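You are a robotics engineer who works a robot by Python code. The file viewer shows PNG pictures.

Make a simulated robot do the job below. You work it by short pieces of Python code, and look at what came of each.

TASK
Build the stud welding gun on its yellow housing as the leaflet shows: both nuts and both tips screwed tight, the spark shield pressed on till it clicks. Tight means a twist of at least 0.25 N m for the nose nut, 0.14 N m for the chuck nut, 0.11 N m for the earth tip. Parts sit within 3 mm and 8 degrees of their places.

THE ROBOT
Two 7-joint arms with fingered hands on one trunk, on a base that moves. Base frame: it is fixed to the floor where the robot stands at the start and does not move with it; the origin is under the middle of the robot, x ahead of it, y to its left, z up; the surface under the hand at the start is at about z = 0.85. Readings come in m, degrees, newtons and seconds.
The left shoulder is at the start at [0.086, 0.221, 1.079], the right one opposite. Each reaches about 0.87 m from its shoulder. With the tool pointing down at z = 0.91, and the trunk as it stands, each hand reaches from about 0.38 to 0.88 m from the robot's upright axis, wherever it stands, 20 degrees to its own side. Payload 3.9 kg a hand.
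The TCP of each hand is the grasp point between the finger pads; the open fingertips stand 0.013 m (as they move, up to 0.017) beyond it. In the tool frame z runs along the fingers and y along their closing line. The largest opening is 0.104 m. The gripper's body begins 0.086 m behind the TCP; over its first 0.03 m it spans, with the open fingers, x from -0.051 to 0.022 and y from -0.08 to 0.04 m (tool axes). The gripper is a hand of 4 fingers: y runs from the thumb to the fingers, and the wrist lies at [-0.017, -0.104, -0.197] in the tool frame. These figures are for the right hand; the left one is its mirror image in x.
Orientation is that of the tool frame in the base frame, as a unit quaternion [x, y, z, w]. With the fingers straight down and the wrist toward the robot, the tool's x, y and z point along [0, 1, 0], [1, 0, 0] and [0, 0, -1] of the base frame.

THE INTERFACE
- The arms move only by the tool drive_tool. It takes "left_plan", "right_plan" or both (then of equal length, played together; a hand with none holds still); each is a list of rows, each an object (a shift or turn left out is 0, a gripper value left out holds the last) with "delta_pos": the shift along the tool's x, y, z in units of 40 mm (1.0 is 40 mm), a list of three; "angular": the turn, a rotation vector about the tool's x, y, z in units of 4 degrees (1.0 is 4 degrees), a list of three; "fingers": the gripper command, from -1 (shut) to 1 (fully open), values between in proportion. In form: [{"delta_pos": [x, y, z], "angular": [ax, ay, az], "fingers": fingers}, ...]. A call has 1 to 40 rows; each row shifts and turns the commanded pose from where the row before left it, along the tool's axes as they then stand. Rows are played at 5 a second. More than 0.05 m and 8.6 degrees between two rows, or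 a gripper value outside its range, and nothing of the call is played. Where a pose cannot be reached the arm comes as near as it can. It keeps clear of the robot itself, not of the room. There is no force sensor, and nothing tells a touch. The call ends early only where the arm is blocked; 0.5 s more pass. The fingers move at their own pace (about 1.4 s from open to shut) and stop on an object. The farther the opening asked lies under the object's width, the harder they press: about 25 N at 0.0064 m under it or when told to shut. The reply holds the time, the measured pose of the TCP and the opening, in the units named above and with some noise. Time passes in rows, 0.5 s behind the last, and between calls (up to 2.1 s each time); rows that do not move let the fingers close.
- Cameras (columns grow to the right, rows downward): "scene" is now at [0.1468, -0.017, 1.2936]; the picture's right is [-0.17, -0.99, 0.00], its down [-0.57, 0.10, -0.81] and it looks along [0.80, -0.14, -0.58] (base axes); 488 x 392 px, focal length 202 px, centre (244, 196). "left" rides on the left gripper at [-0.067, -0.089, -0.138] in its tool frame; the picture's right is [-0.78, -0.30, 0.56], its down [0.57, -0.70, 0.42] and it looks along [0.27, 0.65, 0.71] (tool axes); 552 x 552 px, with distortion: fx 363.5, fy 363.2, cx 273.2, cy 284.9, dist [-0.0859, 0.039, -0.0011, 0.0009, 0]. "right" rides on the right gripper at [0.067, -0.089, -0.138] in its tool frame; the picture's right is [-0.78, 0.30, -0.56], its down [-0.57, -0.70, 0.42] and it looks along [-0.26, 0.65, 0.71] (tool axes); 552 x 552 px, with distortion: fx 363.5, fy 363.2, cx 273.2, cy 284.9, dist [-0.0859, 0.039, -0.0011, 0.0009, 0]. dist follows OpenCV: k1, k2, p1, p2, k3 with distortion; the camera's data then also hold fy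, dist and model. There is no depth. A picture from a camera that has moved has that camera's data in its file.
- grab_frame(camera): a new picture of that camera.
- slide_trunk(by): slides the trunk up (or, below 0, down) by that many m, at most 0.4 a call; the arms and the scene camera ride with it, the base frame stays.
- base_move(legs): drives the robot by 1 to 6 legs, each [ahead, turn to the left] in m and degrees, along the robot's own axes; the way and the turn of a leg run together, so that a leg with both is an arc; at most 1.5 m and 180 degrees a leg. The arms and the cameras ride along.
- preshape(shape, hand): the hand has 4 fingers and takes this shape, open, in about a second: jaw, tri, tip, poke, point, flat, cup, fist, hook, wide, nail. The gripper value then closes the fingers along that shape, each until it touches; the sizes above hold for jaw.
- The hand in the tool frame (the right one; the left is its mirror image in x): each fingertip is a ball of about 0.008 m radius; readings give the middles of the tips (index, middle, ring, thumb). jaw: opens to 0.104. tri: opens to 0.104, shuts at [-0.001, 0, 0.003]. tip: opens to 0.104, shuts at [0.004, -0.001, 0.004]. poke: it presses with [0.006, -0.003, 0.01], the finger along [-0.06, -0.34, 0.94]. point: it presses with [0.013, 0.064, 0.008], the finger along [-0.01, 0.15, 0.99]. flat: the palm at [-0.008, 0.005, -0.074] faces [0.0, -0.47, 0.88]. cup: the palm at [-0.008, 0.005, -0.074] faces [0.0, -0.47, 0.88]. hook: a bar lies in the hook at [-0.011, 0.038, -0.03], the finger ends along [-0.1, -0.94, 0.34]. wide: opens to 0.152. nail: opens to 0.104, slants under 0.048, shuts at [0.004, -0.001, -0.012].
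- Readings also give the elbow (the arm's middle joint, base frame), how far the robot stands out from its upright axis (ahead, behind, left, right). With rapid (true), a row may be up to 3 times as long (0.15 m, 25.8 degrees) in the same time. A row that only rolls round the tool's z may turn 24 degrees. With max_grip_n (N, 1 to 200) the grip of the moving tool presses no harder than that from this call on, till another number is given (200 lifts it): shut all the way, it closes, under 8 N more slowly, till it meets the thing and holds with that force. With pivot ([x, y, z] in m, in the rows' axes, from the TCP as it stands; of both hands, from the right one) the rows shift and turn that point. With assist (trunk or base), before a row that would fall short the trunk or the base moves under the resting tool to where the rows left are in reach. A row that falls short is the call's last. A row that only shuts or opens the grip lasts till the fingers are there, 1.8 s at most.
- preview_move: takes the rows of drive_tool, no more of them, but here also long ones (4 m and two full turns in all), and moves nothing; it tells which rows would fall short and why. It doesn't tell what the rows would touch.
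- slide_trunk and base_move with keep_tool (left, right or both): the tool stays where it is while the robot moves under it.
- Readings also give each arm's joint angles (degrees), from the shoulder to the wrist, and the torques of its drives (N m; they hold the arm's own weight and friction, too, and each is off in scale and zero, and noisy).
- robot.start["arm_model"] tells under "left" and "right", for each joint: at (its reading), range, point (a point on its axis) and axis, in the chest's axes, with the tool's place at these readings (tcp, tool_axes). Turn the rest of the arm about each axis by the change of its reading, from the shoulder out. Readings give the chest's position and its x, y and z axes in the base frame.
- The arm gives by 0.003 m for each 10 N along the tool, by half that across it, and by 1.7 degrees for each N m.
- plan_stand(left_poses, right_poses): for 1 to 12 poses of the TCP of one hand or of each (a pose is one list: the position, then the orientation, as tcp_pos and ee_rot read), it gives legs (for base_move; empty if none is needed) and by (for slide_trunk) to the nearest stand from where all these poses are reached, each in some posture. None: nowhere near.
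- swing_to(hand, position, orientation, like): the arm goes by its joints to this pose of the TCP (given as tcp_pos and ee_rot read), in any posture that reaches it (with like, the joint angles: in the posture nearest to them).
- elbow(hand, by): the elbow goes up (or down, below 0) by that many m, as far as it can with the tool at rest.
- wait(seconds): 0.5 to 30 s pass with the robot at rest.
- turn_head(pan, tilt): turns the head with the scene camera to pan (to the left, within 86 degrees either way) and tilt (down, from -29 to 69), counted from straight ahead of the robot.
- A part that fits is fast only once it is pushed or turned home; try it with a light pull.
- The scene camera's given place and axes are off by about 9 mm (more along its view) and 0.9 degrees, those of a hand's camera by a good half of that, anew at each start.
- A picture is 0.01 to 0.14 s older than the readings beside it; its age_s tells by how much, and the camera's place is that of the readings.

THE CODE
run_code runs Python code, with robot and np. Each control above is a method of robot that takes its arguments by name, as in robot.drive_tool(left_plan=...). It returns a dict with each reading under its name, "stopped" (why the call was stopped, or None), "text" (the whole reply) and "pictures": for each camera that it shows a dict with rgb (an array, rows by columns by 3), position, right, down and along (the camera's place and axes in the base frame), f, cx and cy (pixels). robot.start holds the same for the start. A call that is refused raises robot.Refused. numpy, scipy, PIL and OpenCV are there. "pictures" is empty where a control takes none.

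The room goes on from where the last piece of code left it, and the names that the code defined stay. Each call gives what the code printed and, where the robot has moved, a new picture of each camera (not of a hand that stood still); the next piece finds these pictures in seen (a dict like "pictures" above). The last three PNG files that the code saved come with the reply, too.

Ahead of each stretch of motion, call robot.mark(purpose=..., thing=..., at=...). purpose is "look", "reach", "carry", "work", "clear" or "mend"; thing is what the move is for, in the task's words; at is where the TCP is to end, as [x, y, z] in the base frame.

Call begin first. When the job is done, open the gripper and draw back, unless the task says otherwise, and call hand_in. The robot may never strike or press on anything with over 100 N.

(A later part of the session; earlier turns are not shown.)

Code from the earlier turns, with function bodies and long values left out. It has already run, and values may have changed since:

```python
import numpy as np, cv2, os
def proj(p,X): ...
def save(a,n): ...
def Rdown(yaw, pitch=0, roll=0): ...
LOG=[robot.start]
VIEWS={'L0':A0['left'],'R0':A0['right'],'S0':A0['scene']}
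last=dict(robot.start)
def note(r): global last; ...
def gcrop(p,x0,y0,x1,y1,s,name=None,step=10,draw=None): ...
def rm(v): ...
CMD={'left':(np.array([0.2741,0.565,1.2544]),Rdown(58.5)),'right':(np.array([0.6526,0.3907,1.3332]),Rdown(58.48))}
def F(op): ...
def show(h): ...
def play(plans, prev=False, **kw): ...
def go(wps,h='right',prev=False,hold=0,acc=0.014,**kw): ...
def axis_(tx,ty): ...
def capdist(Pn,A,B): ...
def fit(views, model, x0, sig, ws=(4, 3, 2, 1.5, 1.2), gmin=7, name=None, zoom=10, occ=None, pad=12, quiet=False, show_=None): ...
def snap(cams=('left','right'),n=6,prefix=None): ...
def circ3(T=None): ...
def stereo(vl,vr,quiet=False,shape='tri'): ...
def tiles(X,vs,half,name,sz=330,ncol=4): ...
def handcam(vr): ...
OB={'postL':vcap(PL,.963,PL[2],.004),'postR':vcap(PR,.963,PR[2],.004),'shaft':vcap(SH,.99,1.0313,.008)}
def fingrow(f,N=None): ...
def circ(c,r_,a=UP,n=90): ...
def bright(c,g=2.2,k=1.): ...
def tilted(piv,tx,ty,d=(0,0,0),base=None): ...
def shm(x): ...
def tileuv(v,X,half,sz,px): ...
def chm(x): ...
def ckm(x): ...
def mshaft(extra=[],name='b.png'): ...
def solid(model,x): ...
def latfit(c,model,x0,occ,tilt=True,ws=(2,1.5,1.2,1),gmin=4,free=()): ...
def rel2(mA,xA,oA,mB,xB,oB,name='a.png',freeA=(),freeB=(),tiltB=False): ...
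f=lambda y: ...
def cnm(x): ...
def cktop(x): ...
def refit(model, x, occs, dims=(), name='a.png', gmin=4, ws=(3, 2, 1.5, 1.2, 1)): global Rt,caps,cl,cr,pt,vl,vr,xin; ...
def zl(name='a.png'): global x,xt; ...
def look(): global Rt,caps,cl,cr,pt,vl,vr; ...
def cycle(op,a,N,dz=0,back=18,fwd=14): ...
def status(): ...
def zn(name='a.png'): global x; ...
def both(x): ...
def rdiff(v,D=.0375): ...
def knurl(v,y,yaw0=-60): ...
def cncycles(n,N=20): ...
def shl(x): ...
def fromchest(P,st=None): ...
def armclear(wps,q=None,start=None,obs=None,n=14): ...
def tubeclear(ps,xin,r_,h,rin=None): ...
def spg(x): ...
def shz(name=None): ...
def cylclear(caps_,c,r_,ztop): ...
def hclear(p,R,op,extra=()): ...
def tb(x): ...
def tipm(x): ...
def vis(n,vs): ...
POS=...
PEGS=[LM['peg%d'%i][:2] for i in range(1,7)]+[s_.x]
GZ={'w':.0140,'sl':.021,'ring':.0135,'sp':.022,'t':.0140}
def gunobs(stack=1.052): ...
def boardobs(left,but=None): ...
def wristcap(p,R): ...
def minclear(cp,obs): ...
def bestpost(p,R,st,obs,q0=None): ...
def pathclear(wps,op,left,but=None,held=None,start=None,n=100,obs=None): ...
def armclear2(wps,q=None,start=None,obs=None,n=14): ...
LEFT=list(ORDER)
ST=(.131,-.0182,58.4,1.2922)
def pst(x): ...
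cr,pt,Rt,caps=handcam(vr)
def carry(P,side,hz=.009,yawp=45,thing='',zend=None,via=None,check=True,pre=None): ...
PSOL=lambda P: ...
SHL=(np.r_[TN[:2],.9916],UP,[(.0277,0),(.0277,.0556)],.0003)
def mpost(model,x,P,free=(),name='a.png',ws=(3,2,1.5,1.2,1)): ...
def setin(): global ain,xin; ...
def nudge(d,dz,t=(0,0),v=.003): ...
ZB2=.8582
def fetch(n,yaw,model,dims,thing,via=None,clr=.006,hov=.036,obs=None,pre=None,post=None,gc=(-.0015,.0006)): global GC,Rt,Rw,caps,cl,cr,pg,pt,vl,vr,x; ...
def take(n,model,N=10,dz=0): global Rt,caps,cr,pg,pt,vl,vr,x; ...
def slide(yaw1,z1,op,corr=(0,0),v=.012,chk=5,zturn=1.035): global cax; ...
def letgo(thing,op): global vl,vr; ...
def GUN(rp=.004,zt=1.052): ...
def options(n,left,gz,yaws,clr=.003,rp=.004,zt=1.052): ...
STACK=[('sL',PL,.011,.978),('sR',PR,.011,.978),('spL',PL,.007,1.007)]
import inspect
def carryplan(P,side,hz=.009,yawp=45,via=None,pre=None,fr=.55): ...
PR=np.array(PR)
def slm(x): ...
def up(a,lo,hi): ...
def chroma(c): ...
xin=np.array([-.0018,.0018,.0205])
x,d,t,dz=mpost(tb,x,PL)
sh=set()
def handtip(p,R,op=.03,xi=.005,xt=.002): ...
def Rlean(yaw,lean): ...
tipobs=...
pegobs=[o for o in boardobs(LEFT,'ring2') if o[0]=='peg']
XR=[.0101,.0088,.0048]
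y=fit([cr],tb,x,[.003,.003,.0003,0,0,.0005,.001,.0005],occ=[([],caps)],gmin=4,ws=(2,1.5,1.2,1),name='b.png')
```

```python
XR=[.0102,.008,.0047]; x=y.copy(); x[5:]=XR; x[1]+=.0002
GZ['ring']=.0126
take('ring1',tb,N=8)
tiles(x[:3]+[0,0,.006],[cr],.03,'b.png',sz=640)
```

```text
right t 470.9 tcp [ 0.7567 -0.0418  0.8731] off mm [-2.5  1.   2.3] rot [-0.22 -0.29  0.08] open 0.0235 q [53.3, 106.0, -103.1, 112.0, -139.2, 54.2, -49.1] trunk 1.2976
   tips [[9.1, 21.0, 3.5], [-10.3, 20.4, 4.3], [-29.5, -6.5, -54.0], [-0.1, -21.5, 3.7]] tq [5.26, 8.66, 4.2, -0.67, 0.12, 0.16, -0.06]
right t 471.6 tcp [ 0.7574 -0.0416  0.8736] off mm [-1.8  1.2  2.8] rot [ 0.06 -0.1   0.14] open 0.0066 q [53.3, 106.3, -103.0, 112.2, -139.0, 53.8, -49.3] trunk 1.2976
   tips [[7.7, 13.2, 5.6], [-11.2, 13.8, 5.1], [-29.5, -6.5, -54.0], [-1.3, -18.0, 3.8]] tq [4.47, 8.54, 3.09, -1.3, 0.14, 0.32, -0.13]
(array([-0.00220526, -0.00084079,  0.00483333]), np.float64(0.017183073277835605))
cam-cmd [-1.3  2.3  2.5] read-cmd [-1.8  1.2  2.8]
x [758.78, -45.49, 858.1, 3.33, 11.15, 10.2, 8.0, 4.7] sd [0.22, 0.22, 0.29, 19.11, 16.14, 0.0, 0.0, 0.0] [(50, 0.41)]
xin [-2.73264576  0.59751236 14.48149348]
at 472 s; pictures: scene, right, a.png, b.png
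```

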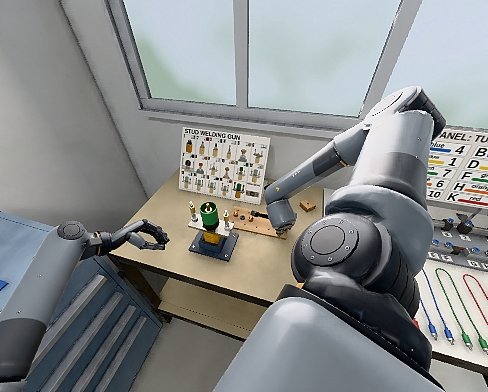

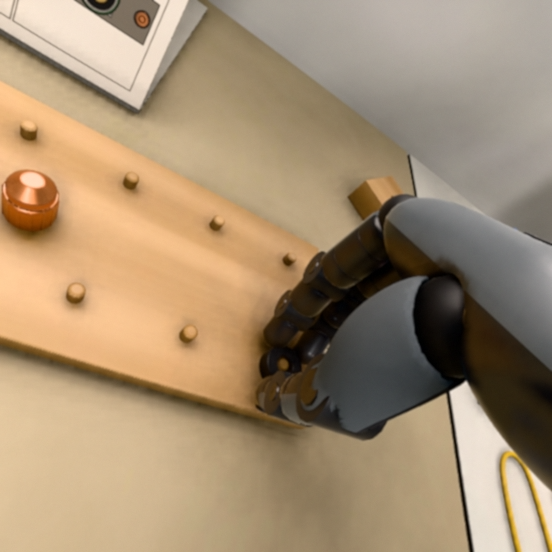

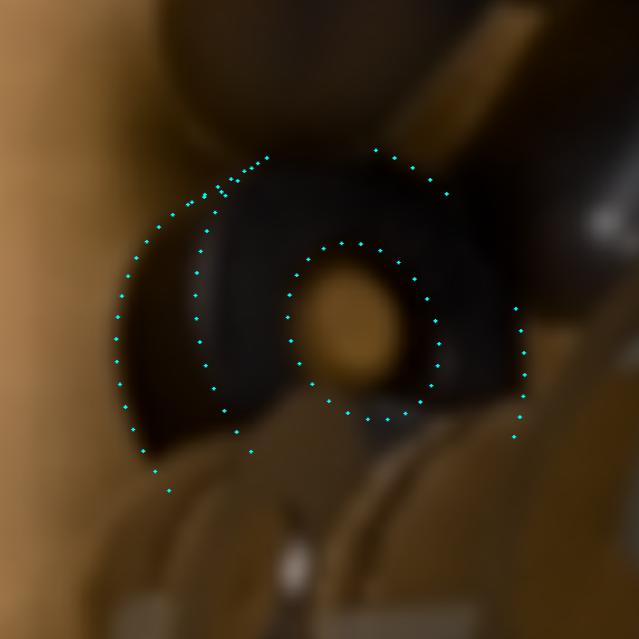

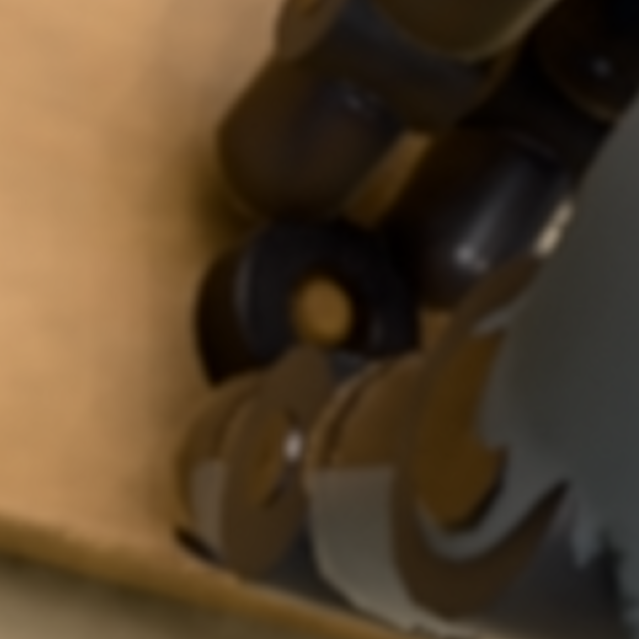

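```python
robot.mark(purpose='carry',thing='black ring',at=[.6699,.1503,1.045])
p0,R0=CMD['right']
ps=[(p0+[0,0,z],R0) for z in (.0008,.0015,.0018,.002)]
play({'right':(ps,[None]*4)})
print(circ3())
vl,vr=snap(); cr,pt,Rt,caps=handcam(vr)
x=fit([cr],tb,x,[.003,.003,.0003,.02,.02,0,0,0],occ=[([],caps)],name='a.png',gmin=4); setin(); print('xin',xin*1e3)
```

```text
right t 472.5 tcp [ 0.7591 -0.042   0.8731] off mm [-0.1  0.8  0.3] rot [-0.03 -0.16  0.14] open 0.0085 q [53.3, 106.3, -103.0, 112.2, -139.0, 54.0, -49.4] trunk 1.2968
   tips [[8.1, 11.4, 5.8], [-11.4, 13.0, 3.7], [-30.6, -7.3, -60.3], [0.2, -15.5, 2.2]] tq [5.79, 8.72, 4.81, -1.35, -0.13, 0.53, 0.06]
(array([-2.65524582e-03, -5.14333848e-05,  3.90000000e-03]), np.float64(0.0157102081187374))
cam-cmd [-0.3 -0.1  0.3] read-cmd [-0.1  0.8  0.3]
x [759.29, -46.11, 858.12, 4.47, 18.69, 10.2, 8.0, 4.7] sd [0.22, 0.23, 0.3, 19.0, 16.7, 0.0, 0.0, 0.0] [(39, 0.29)]
xin [-3.0721723   1.24519736 14.87501892]
at 473 s; pictures: scene, a.png
```

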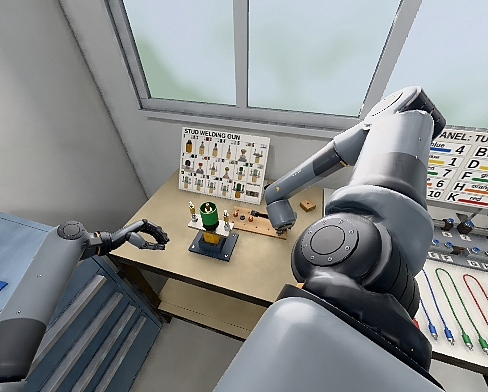

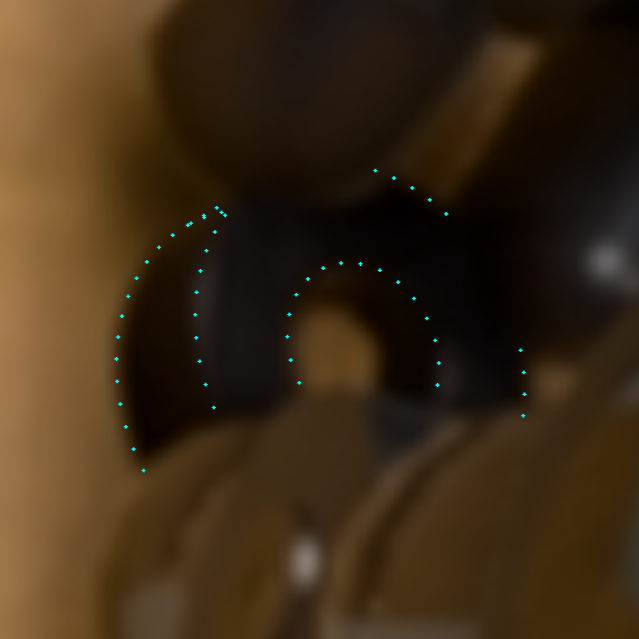

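```python
p0,R0=CMD['right']
go([dict(p=p0+[0,0,.012],R=R0,v=.006)])
print(circ3())
vl,vr=snap(); cr,pt,Rt,caps=handcam(vr)
x0=x.copy(); x0[:3]=pt+Rt@[-.0022,.0003,.0125]
x=fit([cr],tb,x0,[.002,.002,.002,.04,.04,0,0,0],occ=[([],caps)],name='a.png',gmin=4); setin(); print('xin',xin*1e3)
```

```text
right t 473.6 tcp [ 0.7588 -0.0426  0.8861] off mm [-0.4  0.2  1.3] rot [-0.19 -0.13  0.14] open 0.0095 q [53.9, 108.5, -102.3, 113.6, -137.9, 54.5, -51.2] trunk 1.2968
   tips [[8.1, 12.1, 3.9], [-11.4, 13.0, 3.7], [-29.6, -5.2, -64.2], [0.2, -15.5, 2.2]] tq [5.88, 8.68, 5.3, -1.43, -0.07, 0.33, 0.11]
(array([-0.00222349,  0.0001243 ,  0.00326667]), np.float64(0.01581113486419552))
cam-cmd [1.7 0.9 0.5] read-cmd [-0.4  0.2  1.3]
x [758.69, -44.8, 872.59, -11.72, 26.62, 10.2, 8.0, 4.7] sd [0.53, 0.76, 1.09, 29.87, 18.63, 0.0, 0.0, 0.0] [(46, 0.16)]
xin [-2.04811931  0.2124843  12.81170235]
at 474 s; pictures: scene, right, a.png
```

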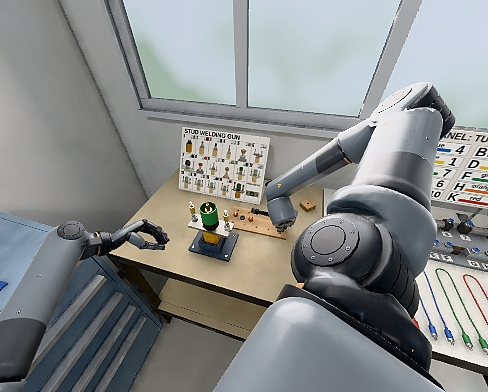

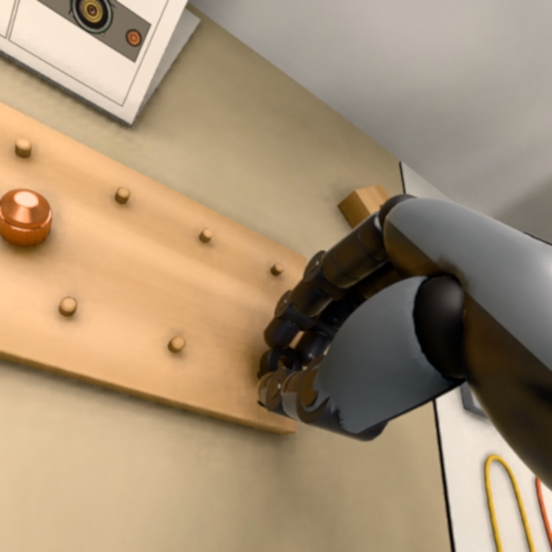

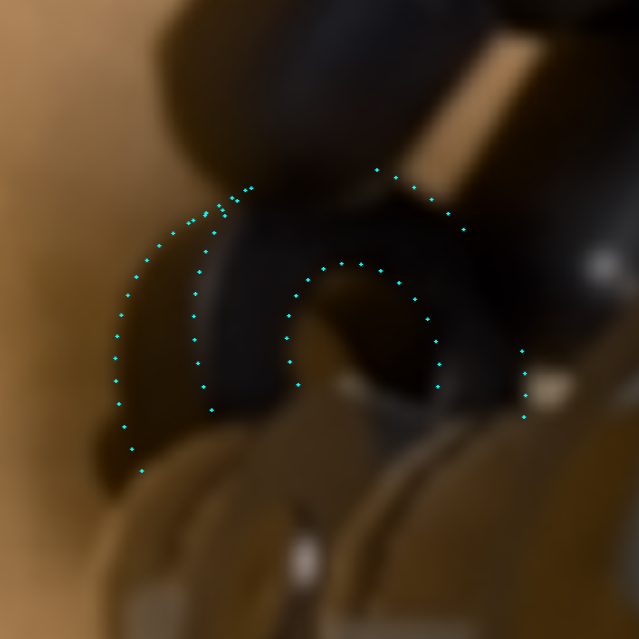

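```python
ain=np.array([0,0,-1.])
src=inspect.getsource(carry).replace("w=[dict(p=p0+[0,0,.014],R=R0,v=.008,r=.003),dict(p=p0+[0,0,.06],R=R0,v=.035,r=.025)]","w=([dict(p=p0+[0,0,.014],R=R0,v=.008,r=.003)] if first else [])+[dict(p=p0+[0,0,.06],R=R0,v=.035,r=.025)]").replace("pre=None):","pre=None,first=True,Rp=None):").replace("Rp=Rdown(yawp);","Rp=Rdown(yawp) if Rp is None else Rp;")
exec(src,globals()); CARRYSRC=src
r=carry(PR,'R',thing='black ring',via=[.725,.06],zend=1.046,first=False)
print(circ3())
x,d,t,dz=mpost(tb,x,PR)
```

```text
end q [  56  123  -74  130 -110   37 -125] least margin 12 j2 at 30/60 max err 0.0000 min|q6| 37
{'shield': 19, 'chuck': 28, 'PR': 0, 'leaf': 149} 106
right t 476.7 tcp [0.669  0.153  1.0735] off mm [-0.6  1.1  0.7] rot [ 0.15  0.06 -0.18] open 0.0095 q [66.7, 124.1, -82.1, 130.6, -108.3, 40.0, -128.2] trunk 1.2997
   tips [[8.2, 10.2, 4.0], [-11.4, 13.0, 3.7], [-29.6, -5.2, -64.2], [0.2, -15.5, 2.2]] tq [5.93, 5.45, 7.32, -2.1, 0.37, -0.49, 0.11]
(array([-0.0033021 , -0.00031472,  0.0033    ]), np.float64(0.015583888856779329))
tool-cmd [-0.59  0.24 -0.56] [ 0.14 -0.04 -0.17]
joint [ 670.82  150.99 1059.17] tilt [-2.23 -2.2 ] in tool [-2.11  0.44 13.09]
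lateral [0.9  0.51] -> off [0.68 0.59] tilt [-2.3  -2.53] dz [7.63 7.67] target [670.07 150.4 ] [1051.54 1051.5 ]
at 477 s; pictures: scene, right, a.png
```

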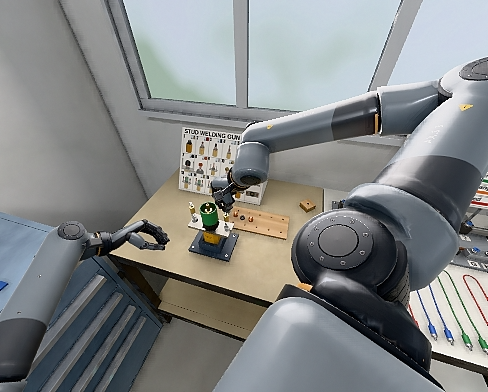

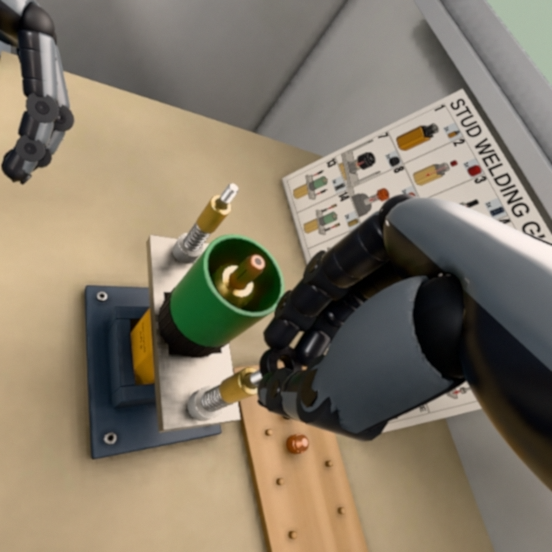

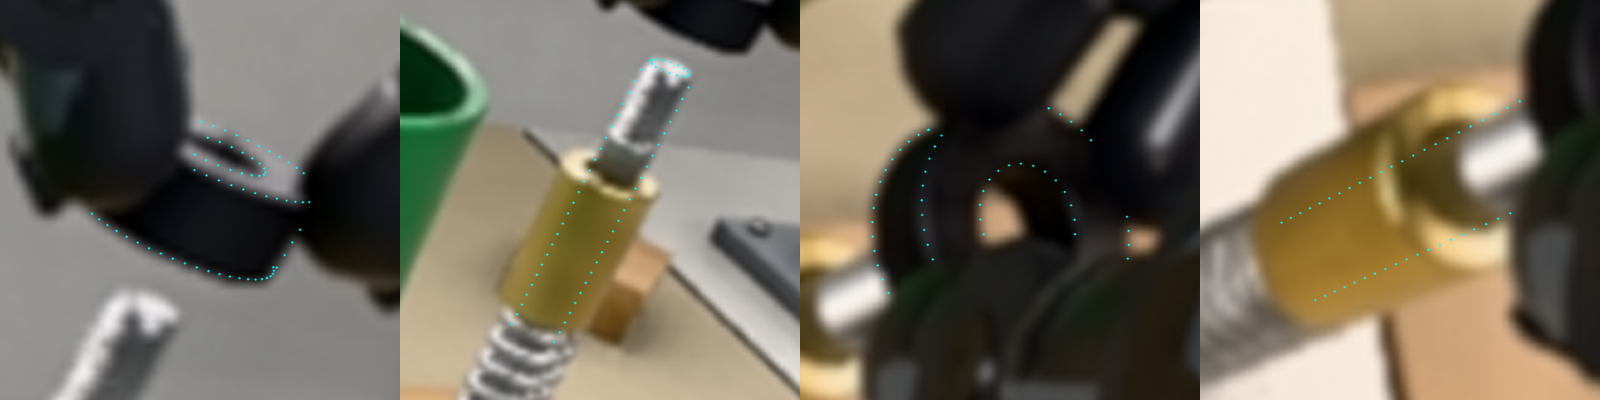

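```python
print(PSOL(PR))
def pst2(x,L=.0185): return x[:3],axis_(x[3],x[4]),[(x[5],-L,0),(x[5],-x[6],0),(x[5]-x[6],0)],[]
def mpost2(model,x,P,free=(),name='a.png',ws=(3,2,1.5,1.2,1),L=.0185,re=True):
    if re: x=refit(model,x,[PSOL(P),SHL],ws=ws)
    d,t,dz=rel2(model,x,[PSOL(P),SHL],lambda y:pst2(y,L),np.r_[P,0,0,.00385,.0008],[solid(model,x),SHL],freeA=free,name=name)
    return x,d,t,dz
x,d,t,dz=mpost2(tb,x,PR,re=False,free=[(6,.001)])
```

```text
(array([0.6699, 0.1503, 0.96  ]), array([0., 0., 1.]), [(0.00385, 0), (0.00385, np.float64(0.09150000000000014))], 0.0002)
lateral [1.12 0.52] -> off [0.94 0.62] tilt [-4.07 -2.9 ] dz [7.41 7.78] target [669.91 150.41] [1051.55 1051.5 ]
at 477 s; pictures: a.png
```

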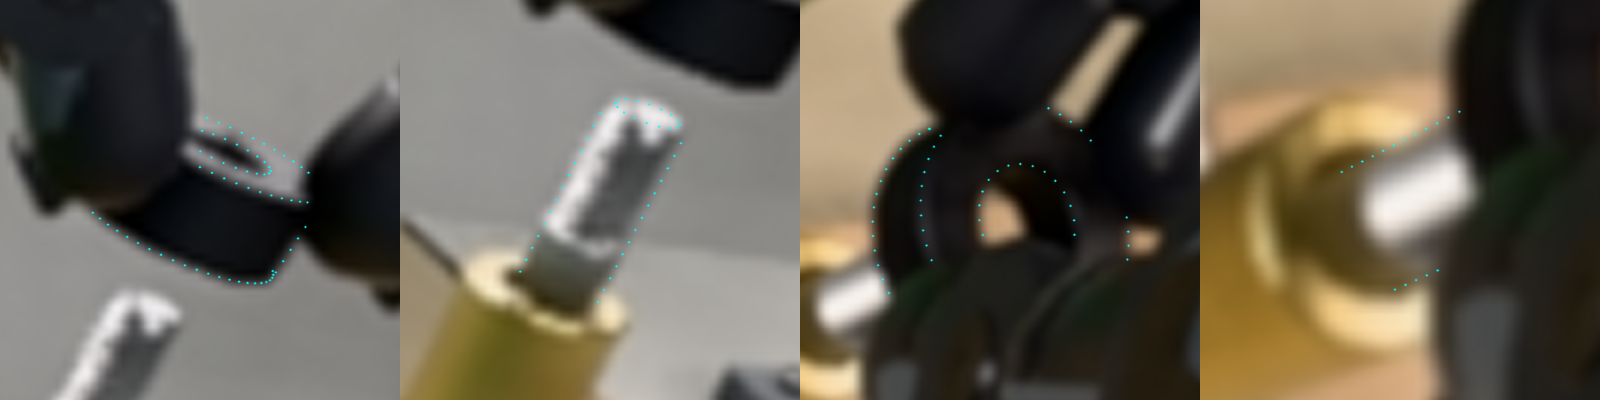

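```python
nudge(np.array([.0004,.0005]),.0052,t=np.radians([-1.5,-1.5]))
x,d,t,dz=mpost2(tb,x,PR,free=[(6,.001)])
```

```text
right t 477.8 tcp [0.6697 0.1531 1.0677] off mm [0.2 1.4 0.1] rot [ 0.02 -0.27 -0.07] open 0.0095 q [66.3, 122.6, -82.1, 129.2, -106.5, 41.1, -129.8] trunk 1.2997
   tips [[8.2, 10.2, 4.0], [-11.4, 13.0, 3.7], [-29.6, -5.2, -64.2], [0.2, -15.5, 2.2]] tq [6.06, 6.05, 6.9, -2.07, 0.35, -0.57, 0.12]
tool-cmd [-0.61  0.79  0.33] [ 0.2  -0.34 -0.17]
joint [ 670.77  151.1  1054.36] tilt [-1.45 -1.73] in tool [-2.29  0.72 13.58]
lateral [0.84 0.44] -> off [0.68 0.5 ] tilt [-3.04 -2.27] dz [2.34 3.09] target [669.64 150.65] [1051.71 1051.5 ]
at 478 s; pictures: scene, right, a.png
```

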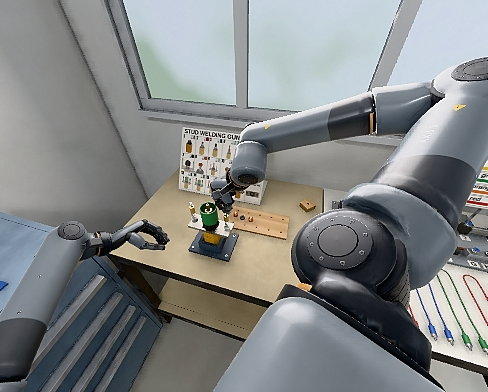

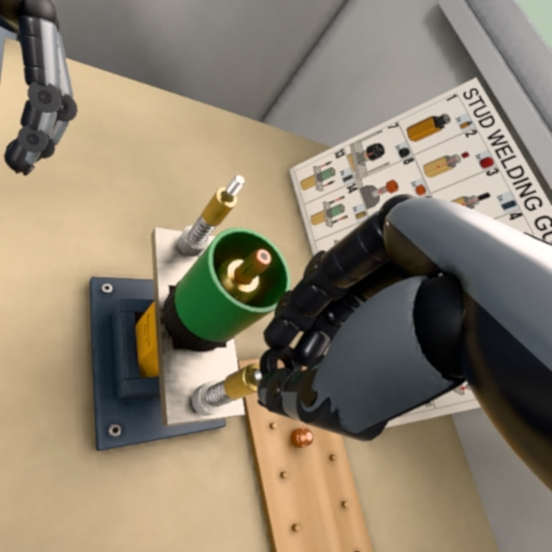

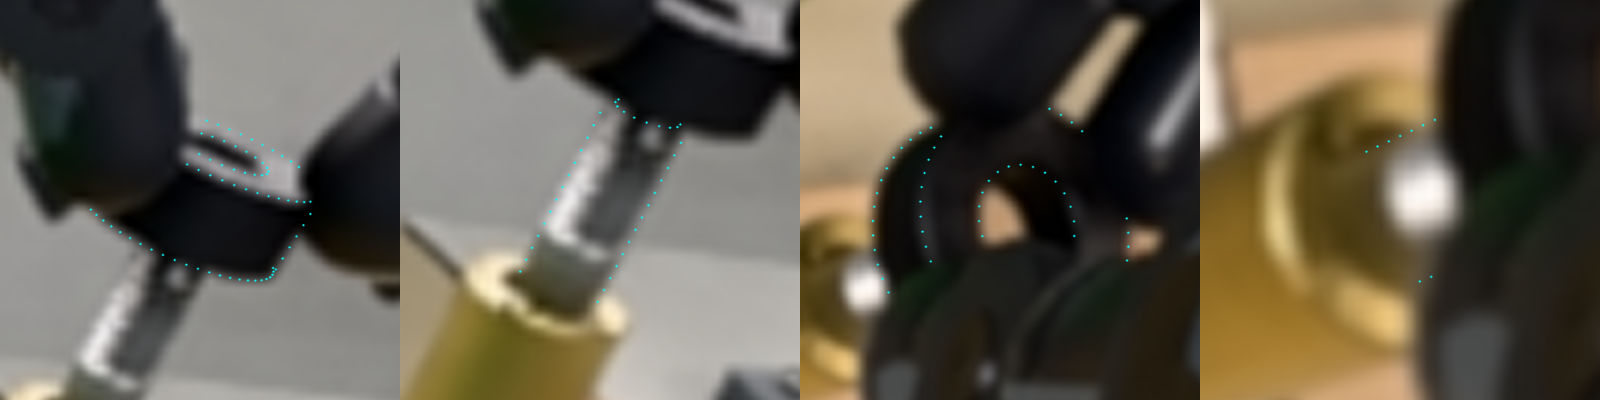

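```python
nudge(np.array([.0005,.0005]),.0075)
x,d,t,dz=mpost2(tb,x,PR,free=[(6,.001)])
```

```text
right t 478.6 tcp [0.6689 0.1535 1.0646] off mm [-0.1  2.3  4.5] rot [ 0.25 -0.61 -0.17] open 0.0088 q [65.8, 122.1, -82.3, 129.0, -107.8, 40.6, -128.8] trunk 1.2999
   tips [[7.3, 8.1, 2.6], [-10.8, 10.1, 2.3], [-30.3, -4.5, -64.6], [0.4, -6.2, -0.4]] tq [3.35, 4.04, 4.73, -0.57, 0.67, -0.16, 0.07]
tool-cmd [0.57 1.05 3.08] [ 0.26 -0.58 -0.19]
joint [ 668.81  150.4  1049.03] tilt [1.64 1.89] in tool [-0.71 -1.53 14.22]
lateral [-1.76  0.17] -> off [-2.29  0.01] tilt [0.73 2.99] dz [-2.65 -2.72] target [669.86 150.3 ] [1051.5 1051.5]
at 479 s; pictures: scene, right, a.png
```

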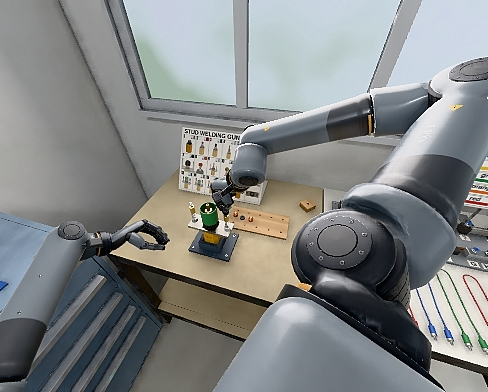

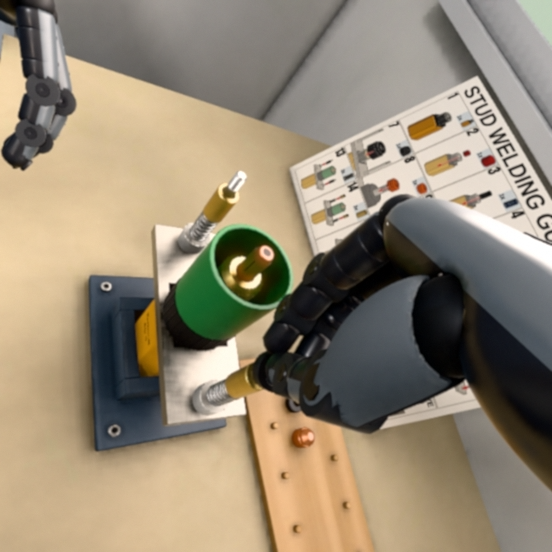

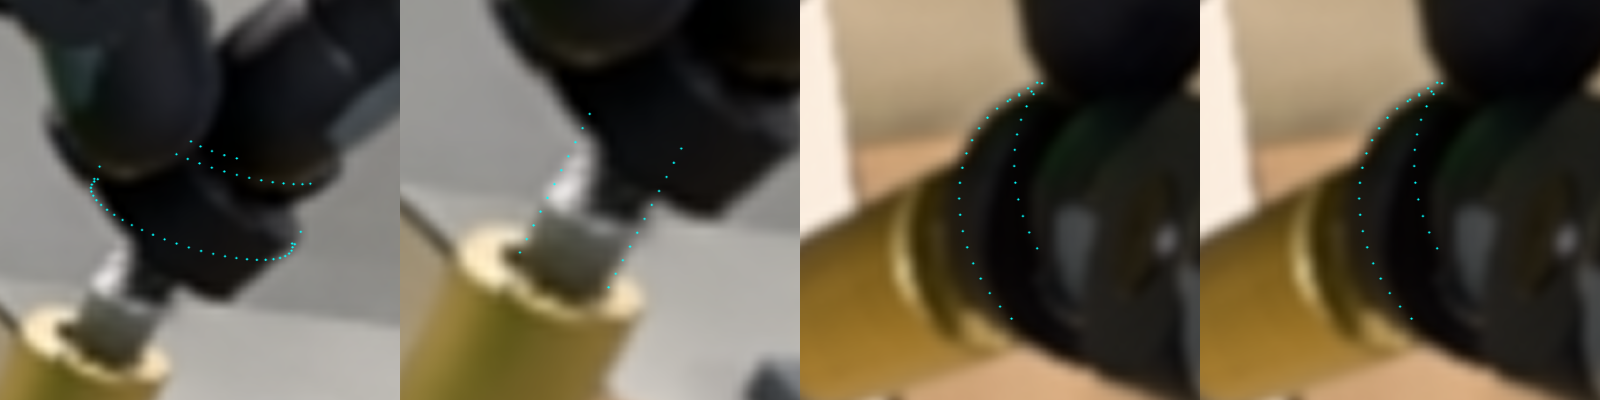

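```python
def gam(c,g=.55):
    c=dict(c); im=c.get('rgbf',c['rgb']).astype(np.float32); im=255*(np.clip(im,0,255)/255)**g; c['rgbf']=im; c['rgb']=im.astype(np.uint8); return c
vl,vr=snap(n=20); cl,cr,pt,Rt,caps=stereo(vl,vr,True)
tiles(np.r_[PR[:2],1.052],[gam(cl),gam(cr)],.028,'a.png',sz=780)
```

```text
tool-cmd [0.57 1.05 3.08] [ 0.26 -0.58 -0.19]
at 479 s; pictures: a.png
```

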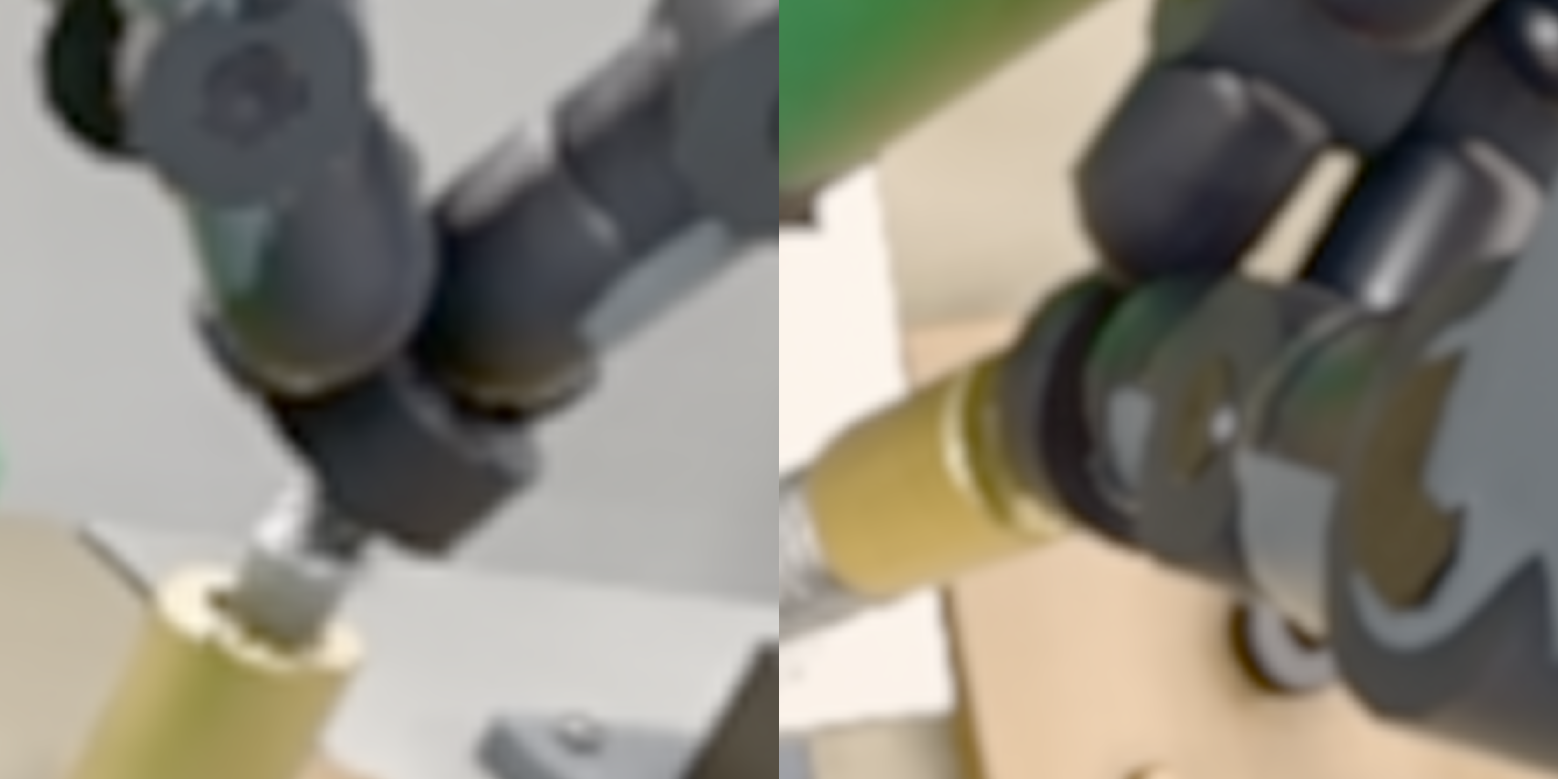

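```python
g1,g2=gam(cl),gam(cr)
x0=np.r_[PR[:2]+[.0007,.0007],1.0455,-.22,-.22,XR]
y=fit([g1,g2],tb,x0,[.002,.002,.003,.15,.15,0,0,0],occ=[([],caps)]*2,gmin=3,ws=(3,2,1.5,1.2,1),name='a.png')
print(np.degrees(y[3:5]), 'top centre',y[:3]+axis_(*y[3:5])*.008)
T=np.array(last['right_fingertips']); print([np.round((pt+Rt@q-PR)*1e3,1) for q in T[[0,1,3]]])
```

```text
x [670.7, 150.89, 1045.54, -274.08, -336.67, 10.2, 8.0, 4.7] sd [0.12, 0.11, 0.13, 16.12, 17.63, 0.0, 0.0, 0.0] [(76, 0.73), (43, 0.23)]
[-15.70385723 -19.29000049] top centre [0.66869164 0.14841828 1.0528763 ]
[array([ 0.3, 12.8,  8.9]), array([14.5,  1.4,  9.2]), array([-5. , -2.1, 12.3])]
at 479 s; pictures: a.png
```

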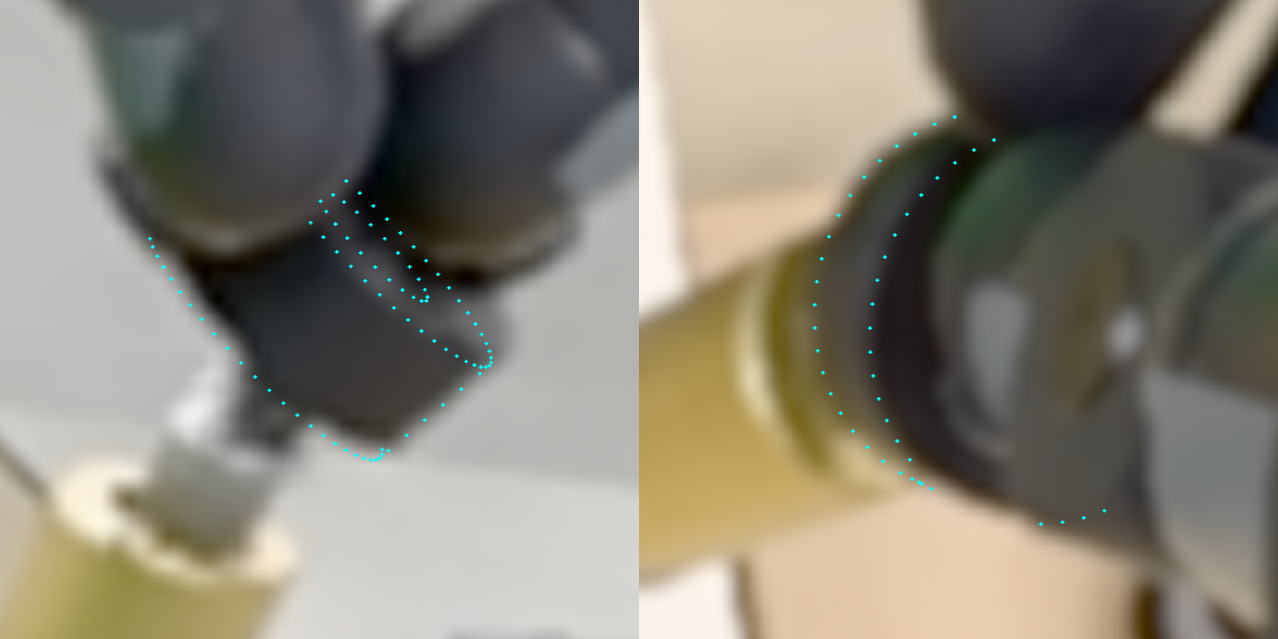

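```python
p0,R0=CMD['right']
robot.mark(purpose='mend',thing='black ring',at=(p0+[0,0,.0035]).tolist())
ps=[(p0+[0,0,z],R0) for z in (.0015,.003,.0035,.0035)]
play({'right':(ps,[None,None,None,F(.024)])})
vl,vr=snap(n=12); cl,cr,pt,Rt,caps=stereo(vl,vr,True)
tiles(np.r_[PR[:2],1.047],[gam(cl),gam(cr)],.028,'a.png',sz=780)
```

```text
right t 480.7 tcp [0.6673 0.1525 1.0631] off mm [-1.7  1.3 -0.5] rot [ 0.17 -0.21 -0.18] open 0.0212 q [65.7, 122.3, -82.2, 129.2, -107.5, 40.6, -129.0] trunk 1.2998
   tips [[8.7, 19.6, 3.7], [-11.3, 19.6, 3.9], [-29.5, -7.2, -53.6], [-0.2, -20.5, 2.9]] tq [6.38, 5.63, 7.21, -2.2, 0.43, -0.45, 0.07]
tool-cmd [-0.47  0.75 -0.34] [ 0.12 -0.4  -0.2 ]
at 481 s; pictures: scene, right, a.png
```

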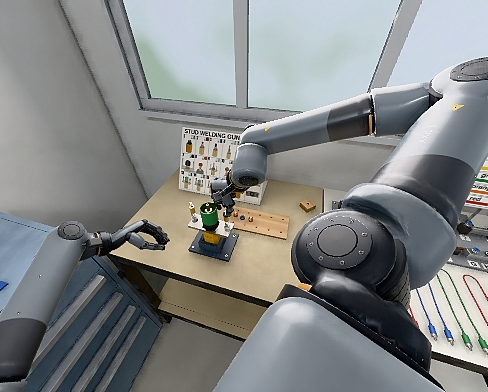

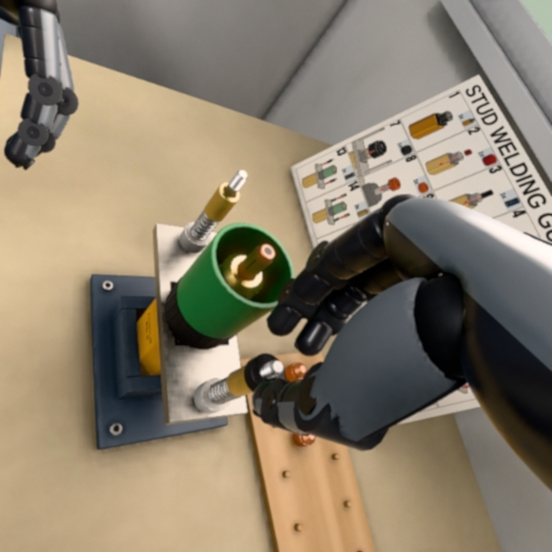

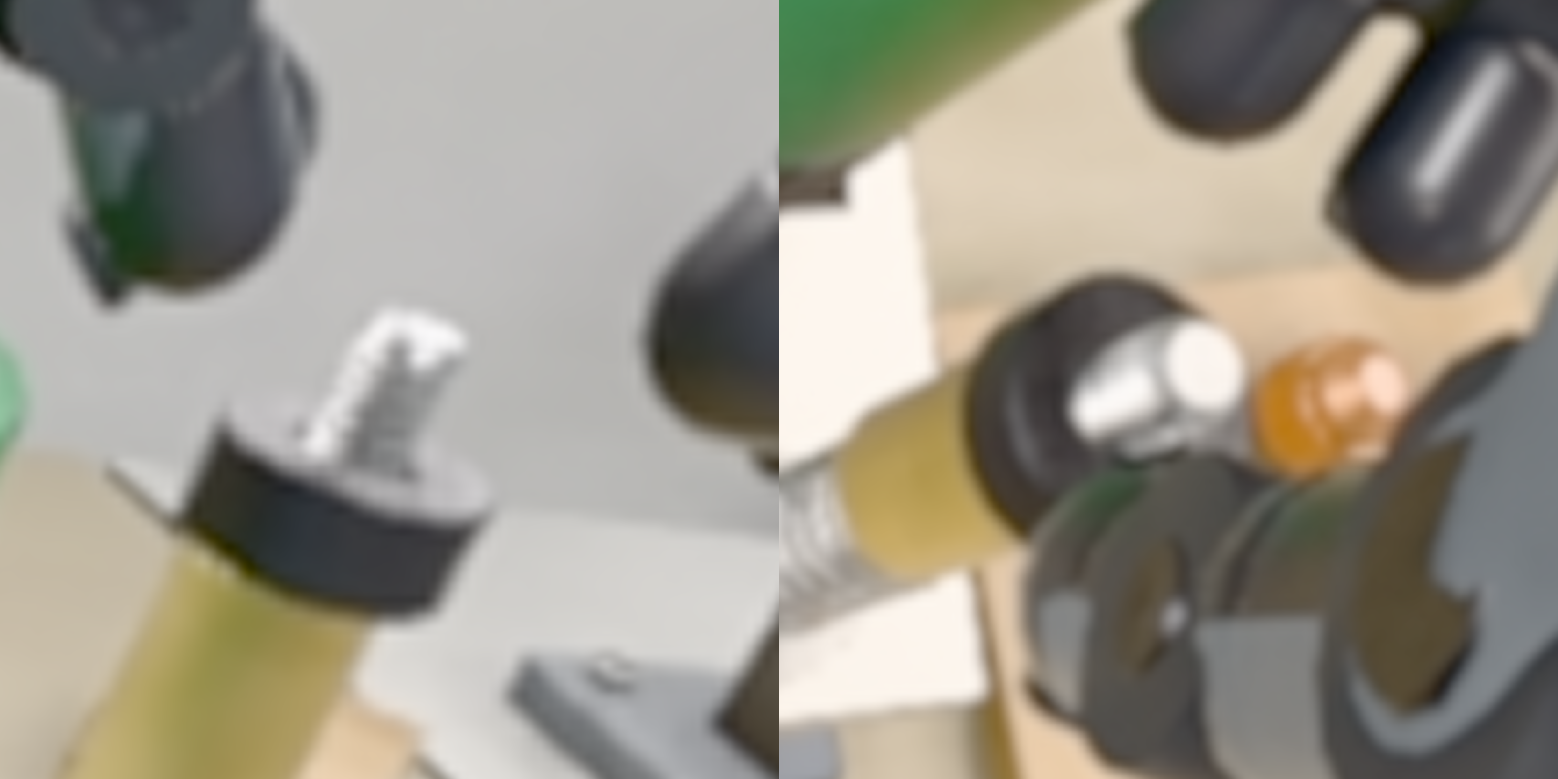

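```python
STACK.append(('rR',PR,.0104,1.041))
p0,R0=CMD['right']
robot.mark(purpose='clear',thing='black ring',at=[float(p0[0]+.012),float(p0[1]-.008),1.102])
go([dict(p=np.r_[p0[:2],1.078],R=R0,v=.025,r=.008),dict(p=np.r_[p0[:2]+[.012,-.008],1.102],R=Rdown(45),v=.035)])
robot.mark(purpose='reach',thing='black ring',at=[.8134,.1176,.866])
r=note(robot.preshape(shape='nail',hand='right')); show('right')
r=fingrow(F(.031)); show('right')
vl,vr=snap(n=12); cl,cr,pt,Rt,caps=stereo(vl,vr,True)
tiles(pt+[0,0,.02],[gam(cl),gam(cr)],.06,'a.png',sz=780)
```

```text
right t 482.0 tcp [0.6779 0.1454 1.1018] off mm [-3.1  2.2 -0.2] rot [ 0.11 -0.04 -0.18] open 0.0212 q [69.8, 128.7, -82.4, 129.5, -99.6, 40.8, -137.7] trunk 1.2978
   tips [[8.7, 19.6, 3.7], [-11.3, 19.6, 3.9], [-29.5, -7.2, -53.6], [-0.2, -20.5, 2.9]] tq [5.06, 4.83, 7.37, -2.75, 0.62, -0.59, -0.03]
right t 482.9 tcp [0.678  0.1451 1.1019] off mm [-3.   1.9 -0.1] rot [ 0.11 -0.04 -0.18] open 0.0911 q [69.8, 128.7, -82.3, 129.5, -99.6, 40.8, -137.7] trunk 1.2978
   tips [[11.6, 56.7, 2.9], [-10.9, -3.6, -44.0], [-29.5, -7.2, -53.6], [0.5, -59.3, 2.0]] tq [5.34, 4.95, 7.16, -2.59, 0.52, -0.52, 0.08]
right t 485.3 tcp [0.678  0.1452 1.1019] off mm [-3.   2.  -0.1] rot [ 0.11 -0.04 -0.18] open 0.0315 q [69.8, 128.7, -82.4, 129.5, -99.6, 40.8, -137.7] trunk 1.2978
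   tips [[8.6, 22.9, -12.2], [-10.9, -3.4, -45.0], [-29.5, -7.2, -53.6], [1.2, -24.5, -13.7]] tq [5.37, 4.96, 7.4, -2.66, 0.49, -0.57, 0.06]
tool-cmd [-0.78  0.29  0.  ] [ 0.1  -0.1  -0.18]
at 485 s; pictures: scene, right, a.png
```

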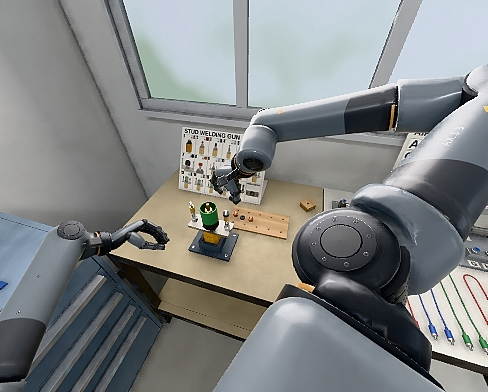

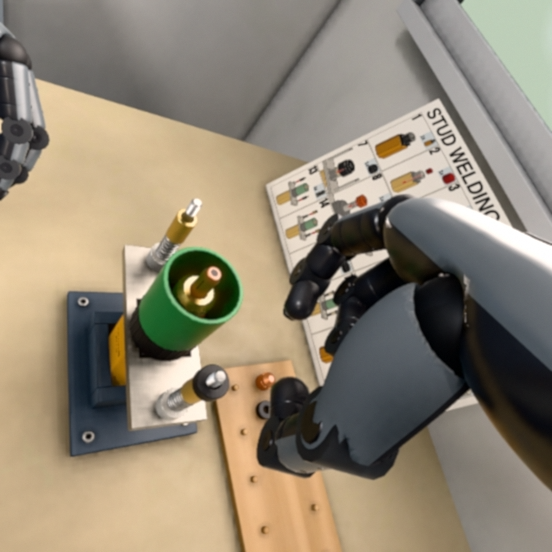

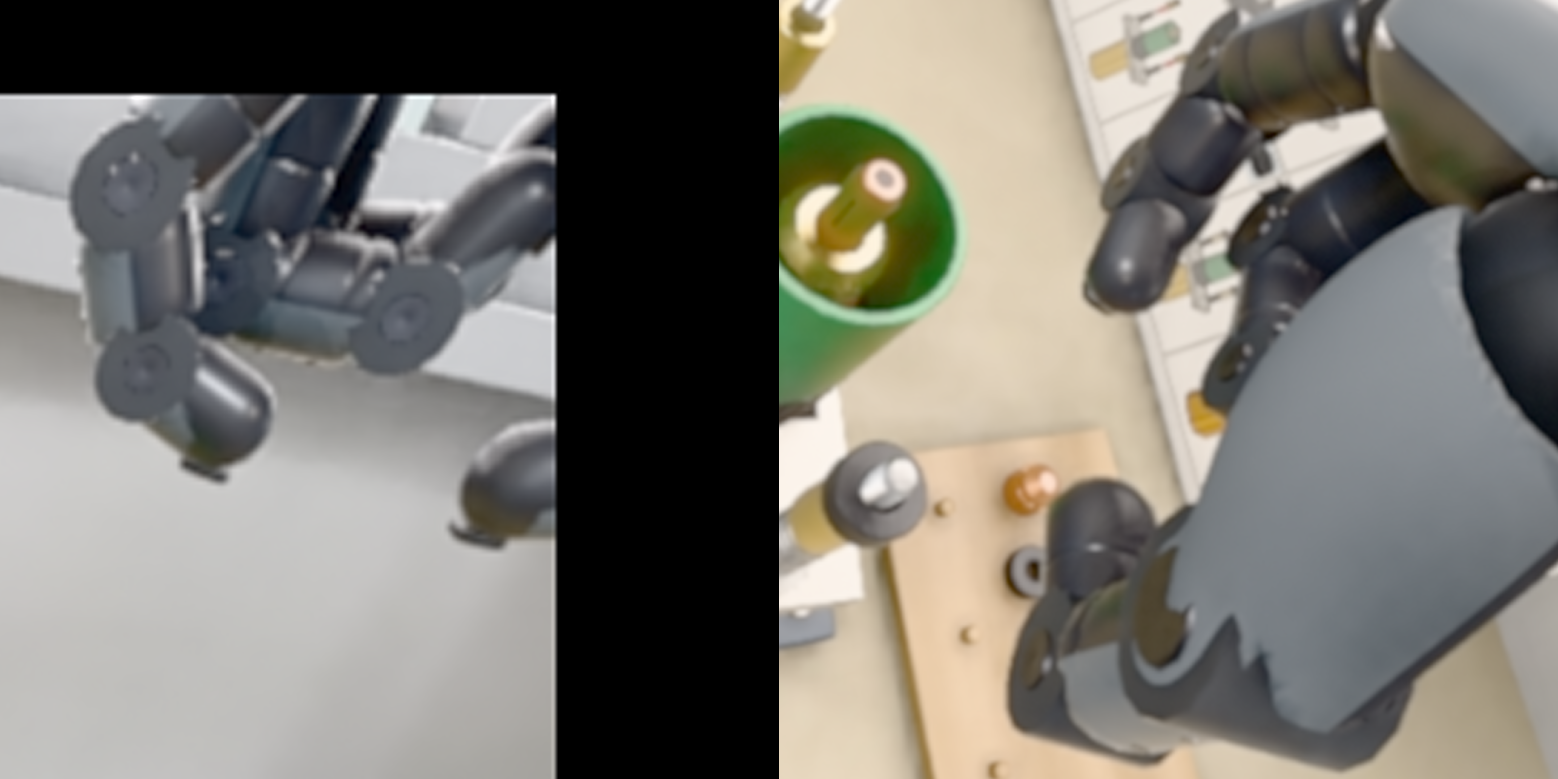

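```python
def ray(c,u):
    u=np.array(u,float); K=np.array([[c['f'],0,c['cx']],[0,c.get('fy',c['f']),c['cy']],[0,0,1.]])
    n=cv2.undistortPoints(u.reshape(1,1,2),K,np.array(c.get('dist',[0]*5),float)).ravel()
    d=c['right']*n[0]+c['down']*n[1]+c['along']; return d/np.linalg.norm(d)
def tile2pix(c,X,half,sz,q):
    u=proj(c,X); hw=half*363/((X-c['position'])@c['along']); return u-hw+np.array(q)*2*hw/sz
def ontool(c,u,xt):
    o=Rt.T@(c['position']-pt); d=Rt.T@ray(c,u); s=(xt-o[0])/d[0]; return o+s*d
Xc=pt+[0,0,.02]
for nme,q,xt in (('ball',(223,417),.0086),('ballbot',(212,465),.0086),('ballin',(272,420),.0086),('nailtip',(228,478),.0086),('nailback',(182,463),.0086),('DIP',(145,368),.017),('DIPbot',(130,417),.017),('PIP',(128,185),.02),('midPIP',(228,280),-.003),('midDIP',(405,318),-.003),('midDIPbot',(390,372),-.003),('thumbball',(513,482),.0012),('thumbnail',(452,527),.0012),('thumbnailbot',(485,547),.0012)):
    print(nme,np.round(ontool(cl,tile2pix(cl,Xc,.06,780,q),xt)*1e3,1))
save(gcrop(gam(VIEWS[vl]),420,0,552,120,8),'a.png')
```

```text
ball [  8.6  22.1 -11.3]
ballbot [ 8.6 20.5 -4.4]
ballin [  8.6  14.9 -12.6]
nailtip [ 8.6 17.3 -3.3]
nailback [ 8.6 25.  -3.5]
DIP [ 17.   36.3 -15.4]
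DIPbot [17.  35.5 -8.5]
PIP [ 20.   49.  -37.3]
midPIP [ -3.   30.2 -28.7]
midDIP [ -3.    2.8 -29.3]
midDIPbot [ -3.    1.1 -22.2]
thumbball [  1.2 -23.  -12.5]
thumbnail [  1.2 -18.4  -4.5]
thumbnailbot [  1.2 -24.4  -3.1]
at 485 s; pictures: a.png
```

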